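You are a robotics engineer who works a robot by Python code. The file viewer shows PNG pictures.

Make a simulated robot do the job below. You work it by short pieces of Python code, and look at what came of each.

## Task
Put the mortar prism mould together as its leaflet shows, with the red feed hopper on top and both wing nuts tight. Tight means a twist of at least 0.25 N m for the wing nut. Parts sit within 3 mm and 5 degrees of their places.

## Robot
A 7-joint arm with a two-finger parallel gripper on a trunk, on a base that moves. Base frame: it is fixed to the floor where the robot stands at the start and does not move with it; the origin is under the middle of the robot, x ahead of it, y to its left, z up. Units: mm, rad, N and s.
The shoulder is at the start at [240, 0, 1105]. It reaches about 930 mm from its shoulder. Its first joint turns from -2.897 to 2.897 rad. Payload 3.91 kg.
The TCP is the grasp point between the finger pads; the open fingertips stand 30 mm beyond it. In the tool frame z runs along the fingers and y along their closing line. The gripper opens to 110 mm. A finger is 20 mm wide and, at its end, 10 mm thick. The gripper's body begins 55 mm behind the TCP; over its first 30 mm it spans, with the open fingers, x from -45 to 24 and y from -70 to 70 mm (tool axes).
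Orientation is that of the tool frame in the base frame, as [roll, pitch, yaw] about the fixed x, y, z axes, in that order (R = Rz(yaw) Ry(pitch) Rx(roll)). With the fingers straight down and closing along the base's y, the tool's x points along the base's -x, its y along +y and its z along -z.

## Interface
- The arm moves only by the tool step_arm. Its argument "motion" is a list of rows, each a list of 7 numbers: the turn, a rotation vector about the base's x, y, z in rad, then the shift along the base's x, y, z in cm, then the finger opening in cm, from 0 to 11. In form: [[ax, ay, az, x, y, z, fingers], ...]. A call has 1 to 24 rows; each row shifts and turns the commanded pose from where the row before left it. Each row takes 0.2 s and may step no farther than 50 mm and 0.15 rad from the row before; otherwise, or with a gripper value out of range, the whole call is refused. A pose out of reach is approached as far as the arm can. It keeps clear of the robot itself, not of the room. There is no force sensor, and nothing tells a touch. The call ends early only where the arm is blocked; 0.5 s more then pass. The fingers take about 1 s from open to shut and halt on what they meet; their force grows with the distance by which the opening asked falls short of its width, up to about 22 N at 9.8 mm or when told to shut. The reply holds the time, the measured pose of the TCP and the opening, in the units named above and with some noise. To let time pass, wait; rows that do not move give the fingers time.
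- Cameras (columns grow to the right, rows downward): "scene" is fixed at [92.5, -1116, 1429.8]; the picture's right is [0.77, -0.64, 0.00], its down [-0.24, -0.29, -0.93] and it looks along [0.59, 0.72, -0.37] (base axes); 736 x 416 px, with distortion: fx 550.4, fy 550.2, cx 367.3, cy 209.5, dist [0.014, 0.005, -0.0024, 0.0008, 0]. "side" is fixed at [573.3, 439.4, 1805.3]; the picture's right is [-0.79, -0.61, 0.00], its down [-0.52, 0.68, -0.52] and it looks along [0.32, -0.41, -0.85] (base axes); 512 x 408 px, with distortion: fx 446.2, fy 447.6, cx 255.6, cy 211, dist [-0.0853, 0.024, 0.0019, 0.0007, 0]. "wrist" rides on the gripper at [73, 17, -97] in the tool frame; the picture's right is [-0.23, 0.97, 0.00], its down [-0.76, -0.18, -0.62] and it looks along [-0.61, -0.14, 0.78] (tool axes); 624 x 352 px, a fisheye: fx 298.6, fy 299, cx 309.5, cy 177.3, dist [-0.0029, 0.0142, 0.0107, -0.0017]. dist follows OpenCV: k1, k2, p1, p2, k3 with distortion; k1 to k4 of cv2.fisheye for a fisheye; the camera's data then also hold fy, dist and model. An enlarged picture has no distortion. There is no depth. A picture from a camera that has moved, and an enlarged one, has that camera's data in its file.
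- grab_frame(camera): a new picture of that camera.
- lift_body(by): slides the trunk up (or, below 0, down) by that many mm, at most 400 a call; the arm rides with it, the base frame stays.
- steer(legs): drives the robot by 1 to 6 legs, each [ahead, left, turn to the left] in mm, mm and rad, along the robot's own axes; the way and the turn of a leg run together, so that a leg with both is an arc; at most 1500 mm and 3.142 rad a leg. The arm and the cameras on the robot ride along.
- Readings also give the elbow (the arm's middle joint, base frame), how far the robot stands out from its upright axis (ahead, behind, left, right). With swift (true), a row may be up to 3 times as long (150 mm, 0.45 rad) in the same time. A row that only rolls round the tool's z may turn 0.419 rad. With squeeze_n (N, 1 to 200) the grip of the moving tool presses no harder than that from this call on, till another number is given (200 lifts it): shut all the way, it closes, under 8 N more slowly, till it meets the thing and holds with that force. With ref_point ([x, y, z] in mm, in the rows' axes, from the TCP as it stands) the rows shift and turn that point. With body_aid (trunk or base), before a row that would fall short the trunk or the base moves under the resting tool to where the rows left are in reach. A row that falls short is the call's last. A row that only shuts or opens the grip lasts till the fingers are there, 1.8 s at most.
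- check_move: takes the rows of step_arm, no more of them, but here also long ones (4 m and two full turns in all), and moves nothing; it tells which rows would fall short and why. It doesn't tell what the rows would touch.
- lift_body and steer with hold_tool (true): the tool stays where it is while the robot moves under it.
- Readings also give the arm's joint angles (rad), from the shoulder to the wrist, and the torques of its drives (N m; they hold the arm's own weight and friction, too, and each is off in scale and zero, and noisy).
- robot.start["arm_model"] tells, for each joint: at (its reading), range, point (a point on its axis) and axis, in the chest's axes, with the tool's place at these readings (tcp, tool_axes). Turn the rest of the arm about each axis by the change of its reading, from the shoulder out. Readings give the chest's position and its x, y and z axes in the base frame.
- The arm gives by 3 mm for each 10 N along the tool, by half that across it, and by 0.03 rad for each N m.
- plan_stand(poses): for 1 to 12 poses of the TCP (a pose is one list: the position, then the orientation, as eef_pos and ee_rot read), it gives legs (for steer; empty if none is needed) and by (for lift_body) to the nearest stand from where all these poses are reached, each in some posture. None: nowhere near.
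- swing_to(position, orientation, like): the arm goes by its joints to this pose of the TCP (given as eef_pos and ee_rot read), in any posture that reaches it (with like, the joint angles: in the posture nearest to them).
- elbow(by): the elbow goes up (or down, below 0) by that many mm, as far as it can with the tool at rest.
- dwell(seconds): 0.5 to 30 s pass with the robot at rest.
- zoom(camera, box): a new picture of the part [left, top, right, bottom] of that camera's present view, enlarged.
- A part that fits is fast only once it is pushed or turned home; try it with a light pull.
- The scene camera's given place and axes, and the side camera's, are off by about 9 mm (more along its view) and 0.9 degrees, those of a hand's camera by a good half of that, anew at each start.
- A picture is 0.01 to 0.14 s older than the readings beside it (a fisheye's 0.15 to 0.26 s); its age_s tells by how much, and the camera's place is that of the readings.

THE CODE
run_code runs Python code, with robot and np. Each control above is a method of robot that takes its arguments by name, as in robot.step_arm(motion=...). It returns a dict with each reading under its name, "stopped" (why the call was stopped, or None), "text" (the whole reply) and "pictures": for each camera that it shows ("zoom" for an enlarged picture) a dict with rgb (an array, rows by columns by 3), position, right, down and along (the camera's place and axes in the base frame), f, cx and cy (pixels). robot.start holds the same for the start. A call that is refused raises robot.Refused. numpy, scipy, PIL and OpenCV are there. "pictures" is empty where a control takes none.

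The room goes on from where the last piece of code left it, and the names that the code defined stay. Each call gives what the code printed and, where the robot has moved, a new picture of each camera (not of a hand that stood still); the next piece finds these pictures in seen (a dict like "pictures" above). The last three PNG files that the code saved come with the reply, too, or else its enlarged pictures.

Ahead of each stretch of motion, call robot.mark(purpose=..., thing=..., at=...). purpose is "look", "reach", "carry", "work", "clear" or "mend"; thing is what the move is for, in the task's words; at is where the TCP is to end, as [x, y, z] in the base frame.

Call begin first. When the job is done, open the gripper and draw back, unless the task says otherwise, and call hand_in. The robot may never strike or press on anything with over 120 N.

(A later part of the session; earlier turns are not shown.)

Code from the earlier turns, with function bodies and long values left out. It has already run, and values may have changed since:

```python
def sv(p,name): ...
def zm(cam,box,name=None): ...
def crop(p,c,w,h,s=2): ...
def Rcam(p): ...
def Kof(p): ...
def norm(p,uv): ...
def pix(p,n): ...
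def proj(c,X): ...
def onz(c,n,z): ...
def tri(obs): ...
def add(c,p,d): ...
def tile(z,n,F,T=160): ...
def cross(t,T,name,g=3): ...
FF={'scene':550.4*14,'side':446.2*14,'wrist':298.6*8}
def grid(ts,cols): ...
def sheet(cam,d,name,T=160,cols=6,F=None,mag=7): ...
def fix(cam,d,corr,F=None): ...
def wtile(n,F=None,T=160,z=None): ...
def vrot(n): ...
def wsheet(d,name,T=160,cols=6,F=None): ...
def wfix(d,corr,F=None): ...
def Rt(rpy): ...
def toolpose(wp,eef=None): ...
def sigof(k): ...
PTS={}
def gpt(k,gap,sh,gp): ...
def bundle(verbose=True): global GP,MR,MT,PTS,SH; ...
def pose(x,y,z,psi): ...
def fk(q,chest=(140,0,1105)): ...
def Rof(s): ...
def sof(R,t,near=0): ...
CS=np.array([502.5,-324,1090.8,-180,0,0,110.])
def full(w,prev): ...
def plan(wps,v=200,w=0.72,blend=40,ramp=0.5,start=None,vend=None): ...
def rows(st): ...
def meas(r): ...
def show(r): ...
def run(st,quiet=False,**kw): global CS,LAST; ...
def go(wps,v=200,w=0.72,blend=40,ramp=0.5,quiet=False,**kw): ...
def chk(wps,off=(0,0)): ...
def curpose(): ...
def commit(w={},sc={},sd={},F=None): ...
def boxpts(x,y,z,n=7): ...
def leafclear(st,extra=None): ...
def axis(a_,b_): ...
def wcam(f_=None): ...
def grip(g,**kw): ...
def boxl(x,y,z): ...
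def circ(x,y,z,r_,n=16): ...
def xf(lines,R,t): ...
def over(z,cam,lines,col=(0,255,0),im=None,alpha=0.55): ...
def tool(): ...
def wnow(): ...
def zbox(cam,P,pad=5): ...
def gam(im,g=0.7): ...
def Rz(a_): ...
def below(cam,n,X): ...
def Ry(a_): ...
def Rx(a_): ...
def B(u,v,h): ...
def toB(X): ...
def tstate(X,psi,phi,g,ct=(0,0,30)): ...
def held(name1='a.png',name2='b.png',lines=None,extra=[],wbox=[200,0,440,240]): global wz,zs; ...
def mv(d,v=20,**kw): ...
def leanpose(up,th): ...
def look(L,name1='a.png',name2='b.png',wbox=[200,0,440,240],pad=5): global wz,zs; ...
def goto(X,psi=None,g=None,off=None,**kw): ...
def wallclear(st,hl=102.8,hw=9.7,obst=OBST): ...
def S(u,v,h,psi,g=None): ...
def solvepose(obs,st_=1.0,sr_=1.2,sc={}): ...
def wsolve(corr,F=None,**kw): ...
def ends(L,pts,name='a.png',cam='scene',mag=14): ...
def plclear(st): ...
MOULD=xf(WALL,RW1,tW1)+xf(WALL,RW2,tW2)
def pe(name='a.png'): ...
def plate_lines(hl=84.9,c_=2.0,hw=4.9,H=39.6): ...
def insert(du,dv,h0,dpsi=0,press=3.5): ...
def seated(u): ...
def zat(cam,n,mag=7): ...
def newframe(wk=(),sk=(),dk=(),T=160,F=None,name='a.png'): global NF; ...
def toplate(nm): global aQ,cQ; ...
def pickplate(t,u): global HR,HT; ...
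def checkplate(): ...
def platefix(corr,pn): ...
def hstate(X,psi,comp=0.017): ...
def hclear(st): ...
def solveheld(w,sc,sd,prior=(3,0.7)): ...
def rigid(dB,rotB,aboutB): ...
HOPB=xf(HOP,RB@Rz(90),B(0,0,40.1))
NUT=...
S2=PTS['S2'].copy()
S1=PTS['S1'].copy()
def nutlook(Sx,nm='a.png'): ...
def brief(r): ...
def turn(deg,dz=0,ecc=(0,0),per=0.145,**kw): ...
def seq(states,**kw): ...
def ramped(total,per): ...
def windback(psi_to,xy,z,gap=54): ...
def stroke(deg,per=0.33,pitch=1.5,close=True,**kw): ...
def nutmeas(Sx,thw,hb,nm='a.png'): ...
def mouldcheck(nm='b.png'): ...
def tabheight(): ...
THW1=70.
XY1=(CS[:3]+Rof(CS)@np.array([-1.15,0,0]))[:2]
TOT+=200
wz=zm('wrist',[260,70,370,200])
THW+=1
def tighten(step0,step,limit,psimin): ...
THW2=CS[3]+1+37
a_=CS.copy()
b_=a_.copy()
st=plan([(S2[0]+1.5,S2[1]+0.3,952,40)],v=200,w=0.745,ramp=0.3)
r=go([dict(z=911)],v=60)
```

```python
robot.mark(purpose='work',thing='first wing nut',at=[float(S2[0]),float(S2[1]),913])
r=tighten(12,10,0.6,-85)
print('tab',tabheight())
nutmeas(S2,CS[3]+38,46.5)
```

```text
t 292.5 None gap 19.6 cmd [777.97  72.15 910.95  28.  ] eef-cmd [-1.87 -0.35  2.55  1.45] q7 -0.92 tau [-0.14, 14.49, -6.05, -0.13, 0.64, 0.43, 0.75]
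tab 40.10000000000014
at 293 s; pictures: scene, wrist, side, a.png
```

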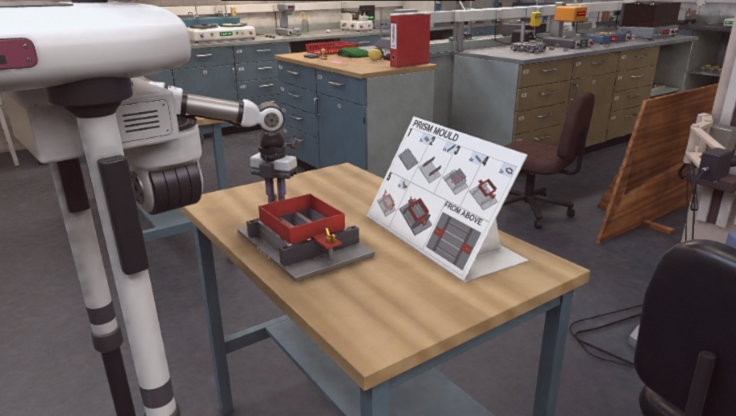

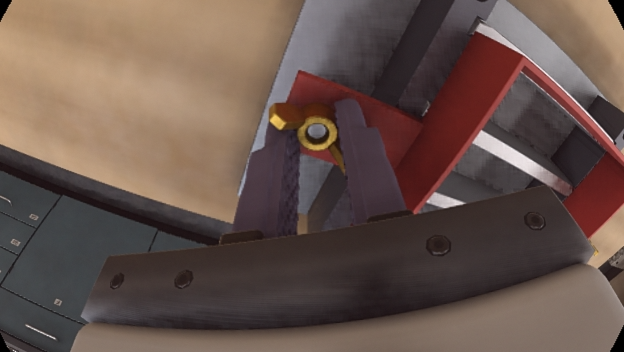

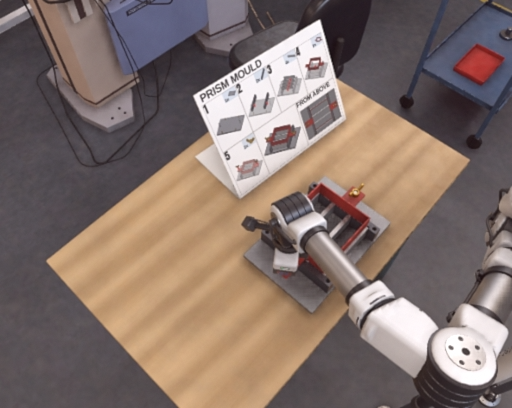

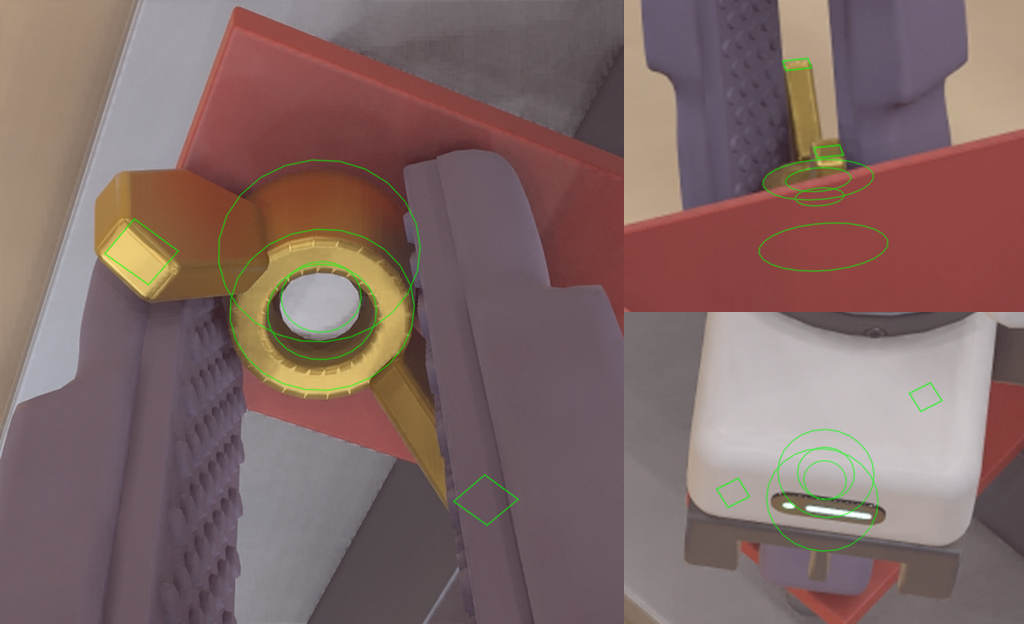

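```python
b_=CS.copy(); b_[3]-=4; r=seq([b_]); brief(r)
print('tab',tabheight())
nutmeas(S2,66,46.5)
```

```text
t 293.1 None gap 19.6 cmd [777.97  72.15 910.95  24.  ] eef-cmd [-1.87 -0.35  2.55  1.61] q7 -0.853 tau [0.2, 13.84, -6.36, -0.47, 0.19, 0.63, 0.89]
tab 40.10000000000014
at 293 s; pictures: scene, wrist, side, a.png
```

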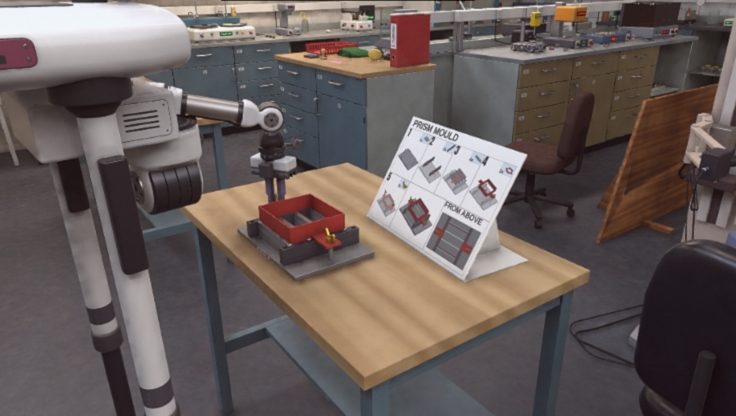

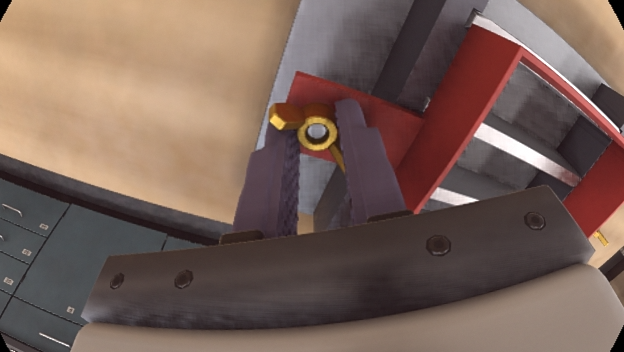

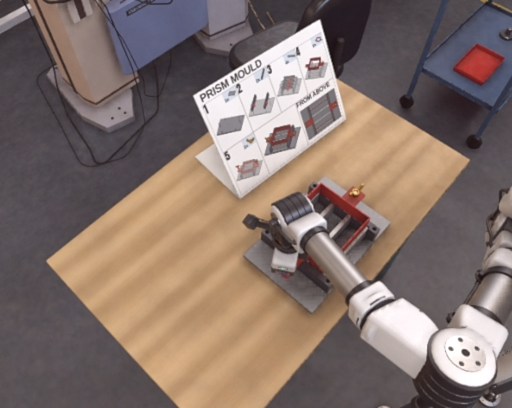

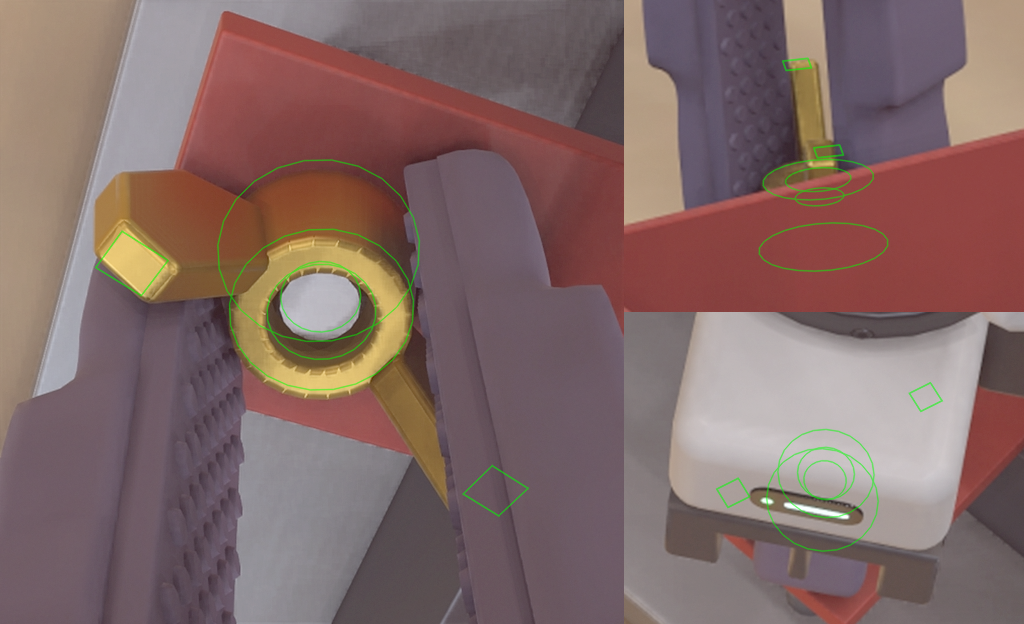

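```python
robot.mark(purpose='clear',thing='first wing nut',at=[735,130,1030])
a_=CS.copy(); a_[3]+=2; b_=a_.copy(); b_[6]=44
r=seq([a_,b_]); brief(r)
st=plan([dict(z=965),(735,130,1030,26)],v=[110,170],blend=[15,0]); st[5:,6]=100
r=run(st)
ALL=HOPB+MOULD+xf(NUT,Rz(THW2),B(-0.1,-134.95,46.4))+xf(NUT,Rz(63),B(0.1,134.85,46.4))
z1=zm('scene',[230,180,385,285]); sv(np.vstack([gam(z1['rgb']),over(z1,'scene',ALL,im=gam(z1['rgb']))]),'a.png')
z2=zm('side',[238,170,396,315]); sv(np.hstack([gam(z2['rgb']),over(z2,'side',ALL,im=gam(z2['rgb']))]),'b.png')
sv(grid([cross(tile(zat('scene',proj('scene',PTS[k])),proj('scene',PTS[k]),FF['scene']),160,k) for k in('A','C','D','wR','wRf','LBL','LBR','LTL','LTR')],5),'c.png')
print('tab',tabheight())
```

```text
t 294.1 None gap 43.7 cmd [777.97  72.15 910.95  26.  ] eef-cmd [-2.47  0.95  2.25 -0.22] q7 -0.857 tau [1.55, 13.37, -6.9, -0.73, -0.06, -0.29, 0.04]
8 rows
t 296.1 stopped None gap 100.2 
 cmd [ 735.  130. 1030.   26.] [0. 0.] 
 eef [ 733.2   129.8  1031.6    25.84] [ 1.15 -8.33]
 q [-1.813, 1.892, 1.41, 1.983, 1.216, 1.576, -0.649] tau [1.45, 13.86, -6.88, -1.42, -0.07, -0.3, -0.05] elbow [372.9, 171.1, 1222.7] chest [319.2, -170.2, 1101.4]
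tab 40.10000000000014
at 296 s; pictures: scene, wrist, side, a.png, b.png, c.png
```

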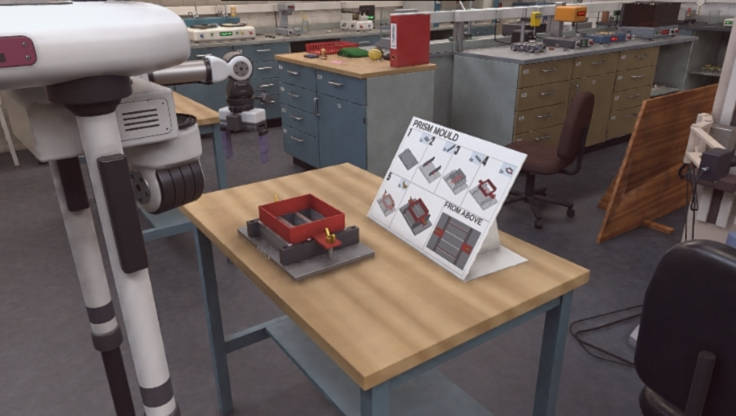

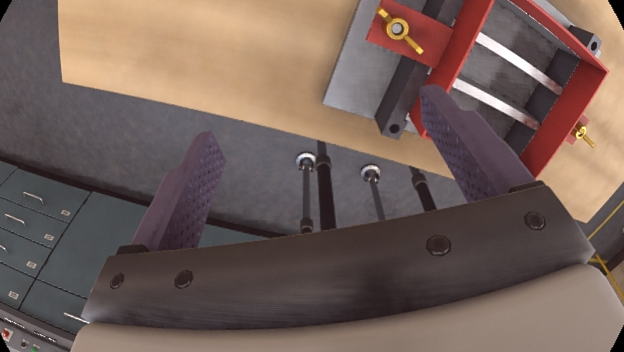

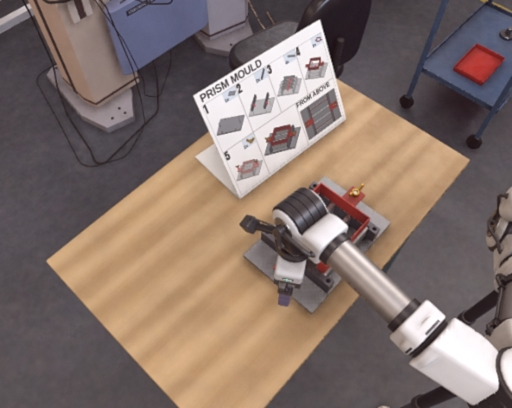

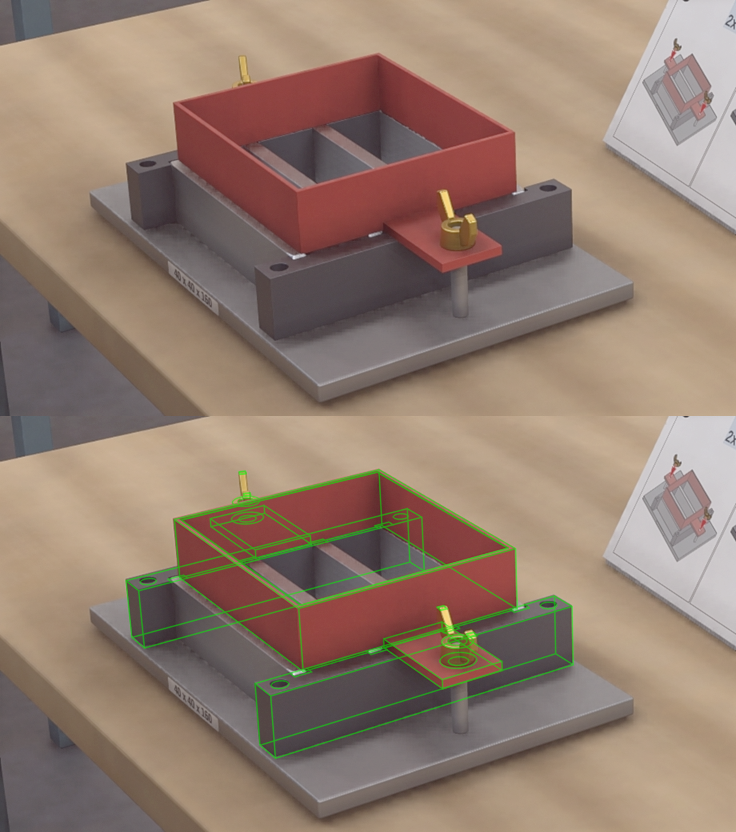

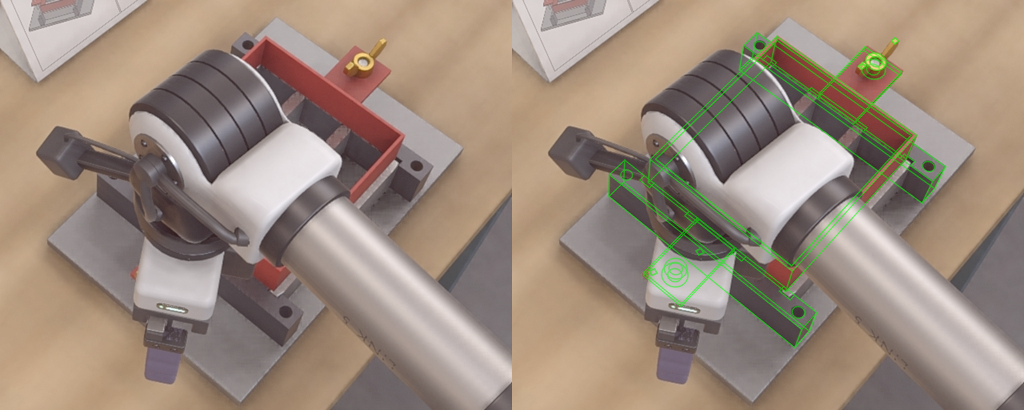

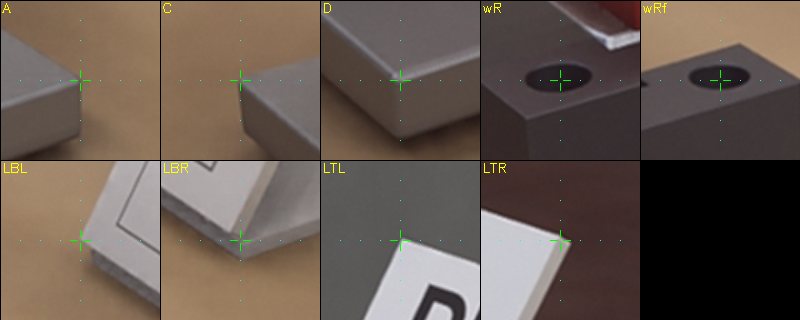

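```python
def pair(): return [zat('scene',proj('scene',S1+[0,0,6]),16)['rgb'][:,168:568],zat('scene',proj('scene',S2+[0,0,6]),16)['rgb'][:,168:568]]
p0=pair(); r=robot.dwell(seconds=4); p1=pair()
L=xf(NUT,Rz(THW2),B(-0.1,-134.95,46.4)); z=zat('scene',proj('scene',S1+[0,0,6]),16)
sv(np.vstack([np.hstack(p0+[over(z,'scene',L)[:,168:568]]),np.hstack(p1+[np.clip(4*np.abs(p0[0].astype(int)-p1[0]),0,255).astype(np.uint8)])]),'a.png')
print(r['t'],tabheight())
```

```text
300.1 40.10000000000014
at 300 s; pictures: scene, wrist, side, a.png
```

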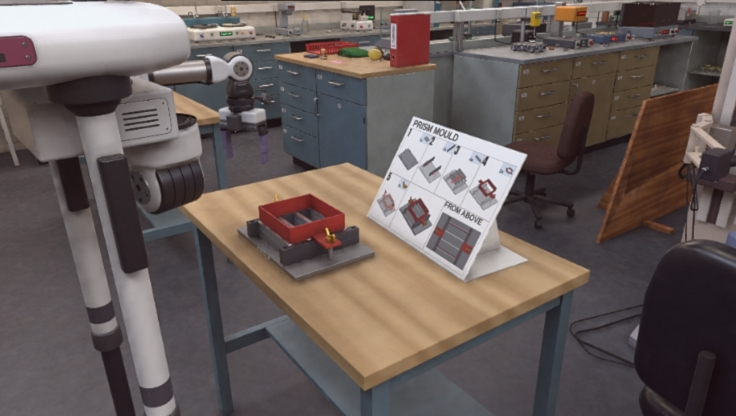

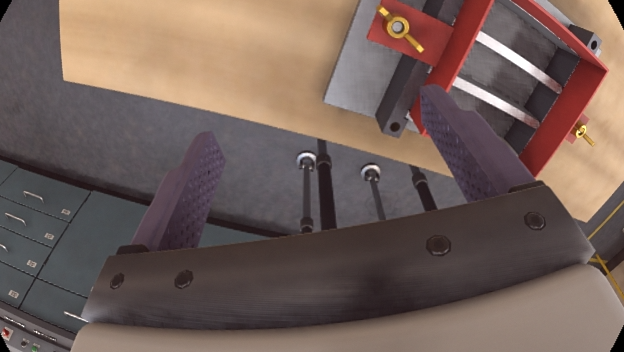

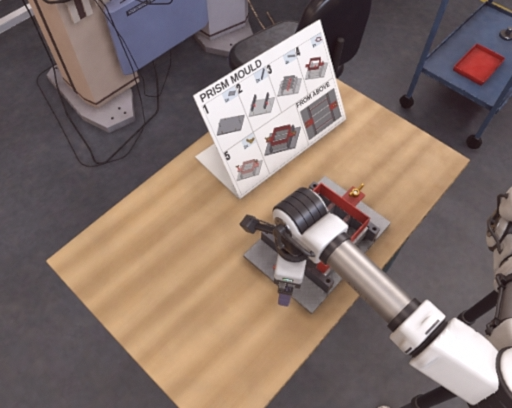

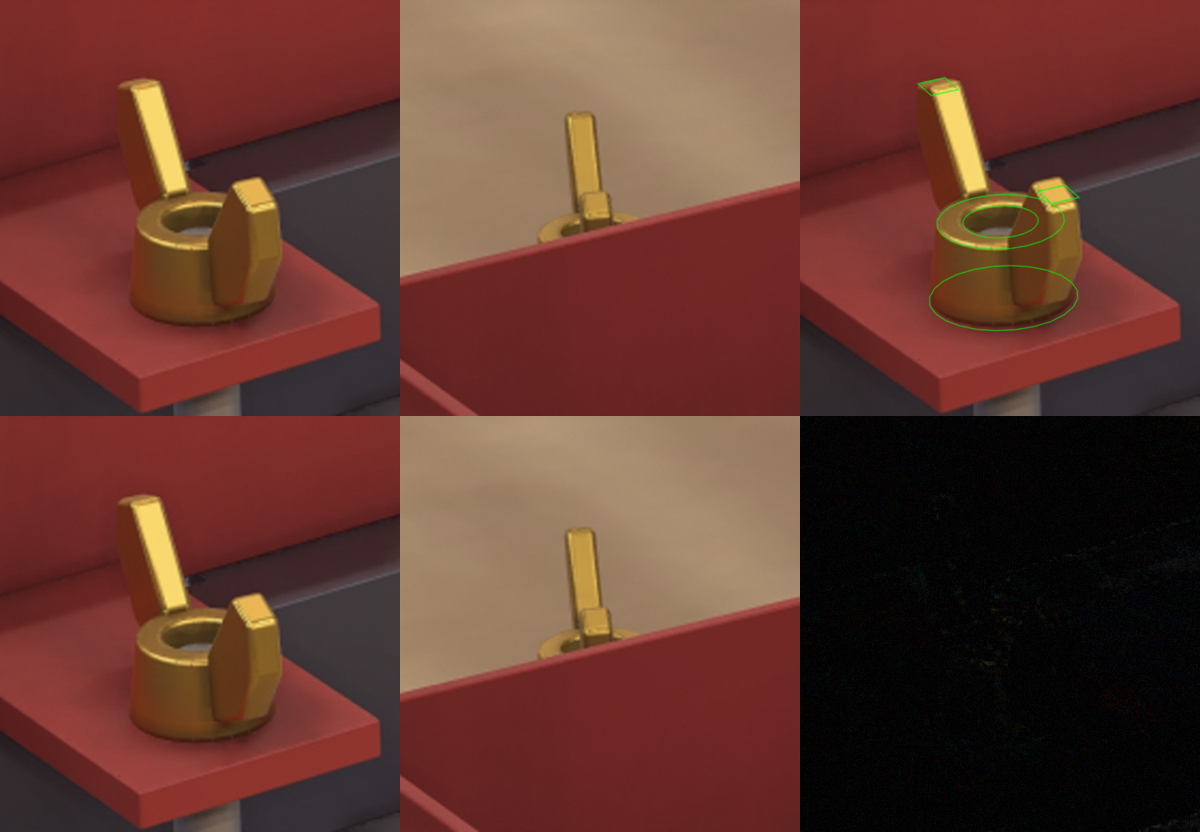

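```python
from PIL import Image
r1 = robot.grab_frame(camera="scene")
r2 = robot.grab_frame(camera="side")
r3 = robot.grab_frame(camera="wrist")
print(r3["text"][:900])
for n, r in (("scene", r1), ("side", r2), ("wrist", r3)):
    im = Image.fromarray(r["pictures"][n]["rgb"])
    im = im.resize((im.width*2, im.height*2), Image.LANCZOS)
    im.save(f"final_{n}.png")
```

```text
taken
at 300 s; pictures: final_scene.png, final_side.png, final_wrist.png
```

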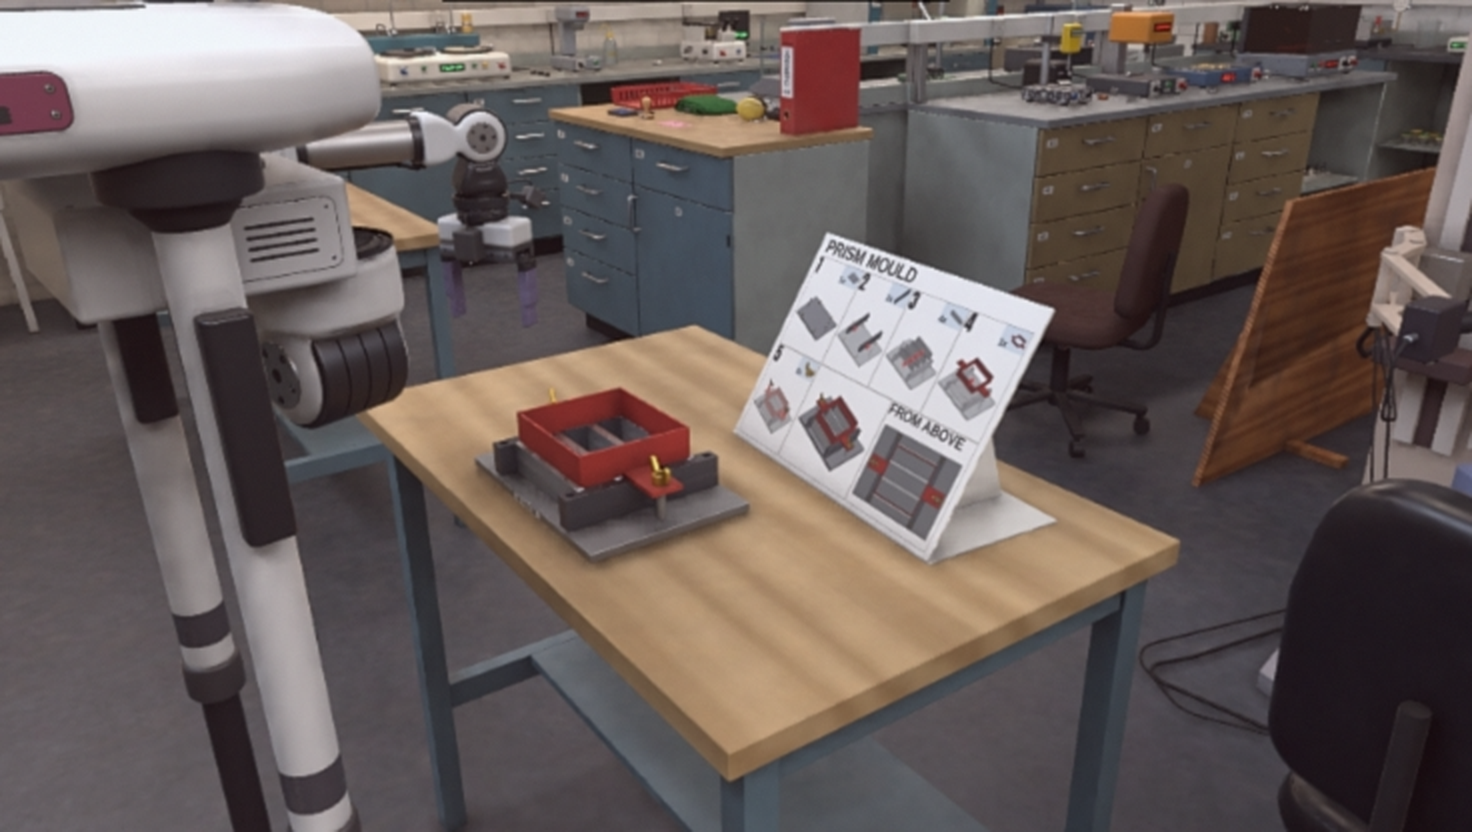

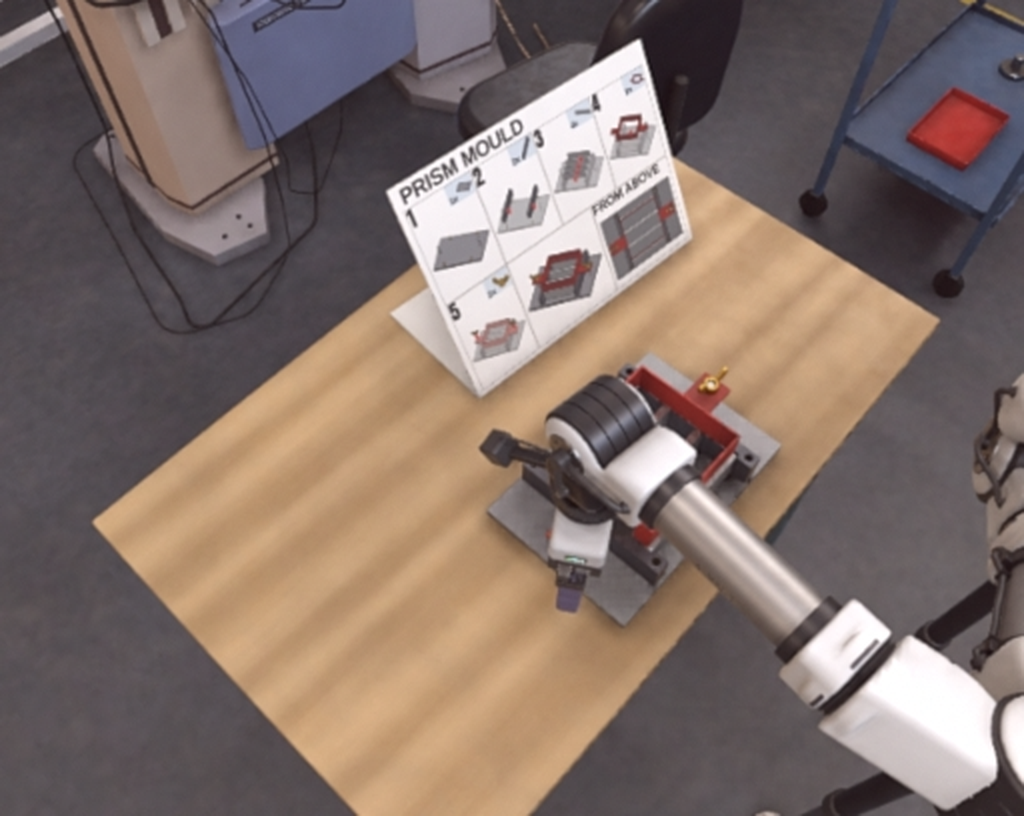

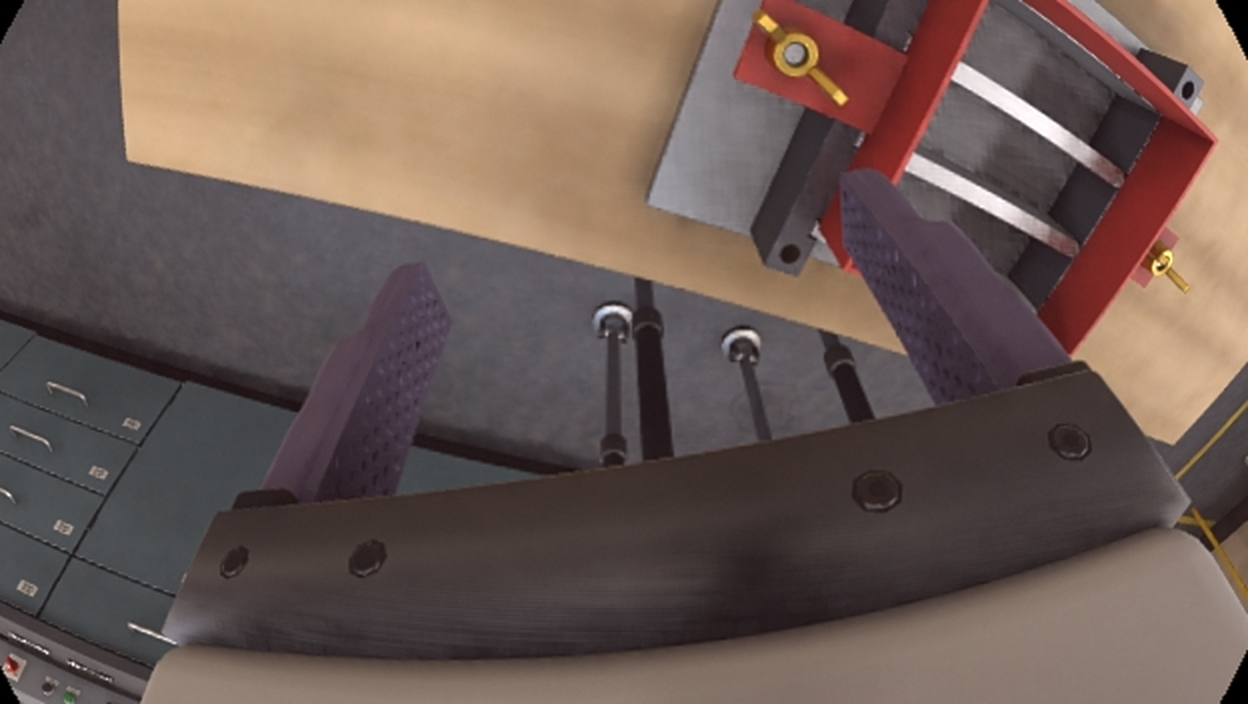

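Request:
hand_in()

```text
Handed in.
```

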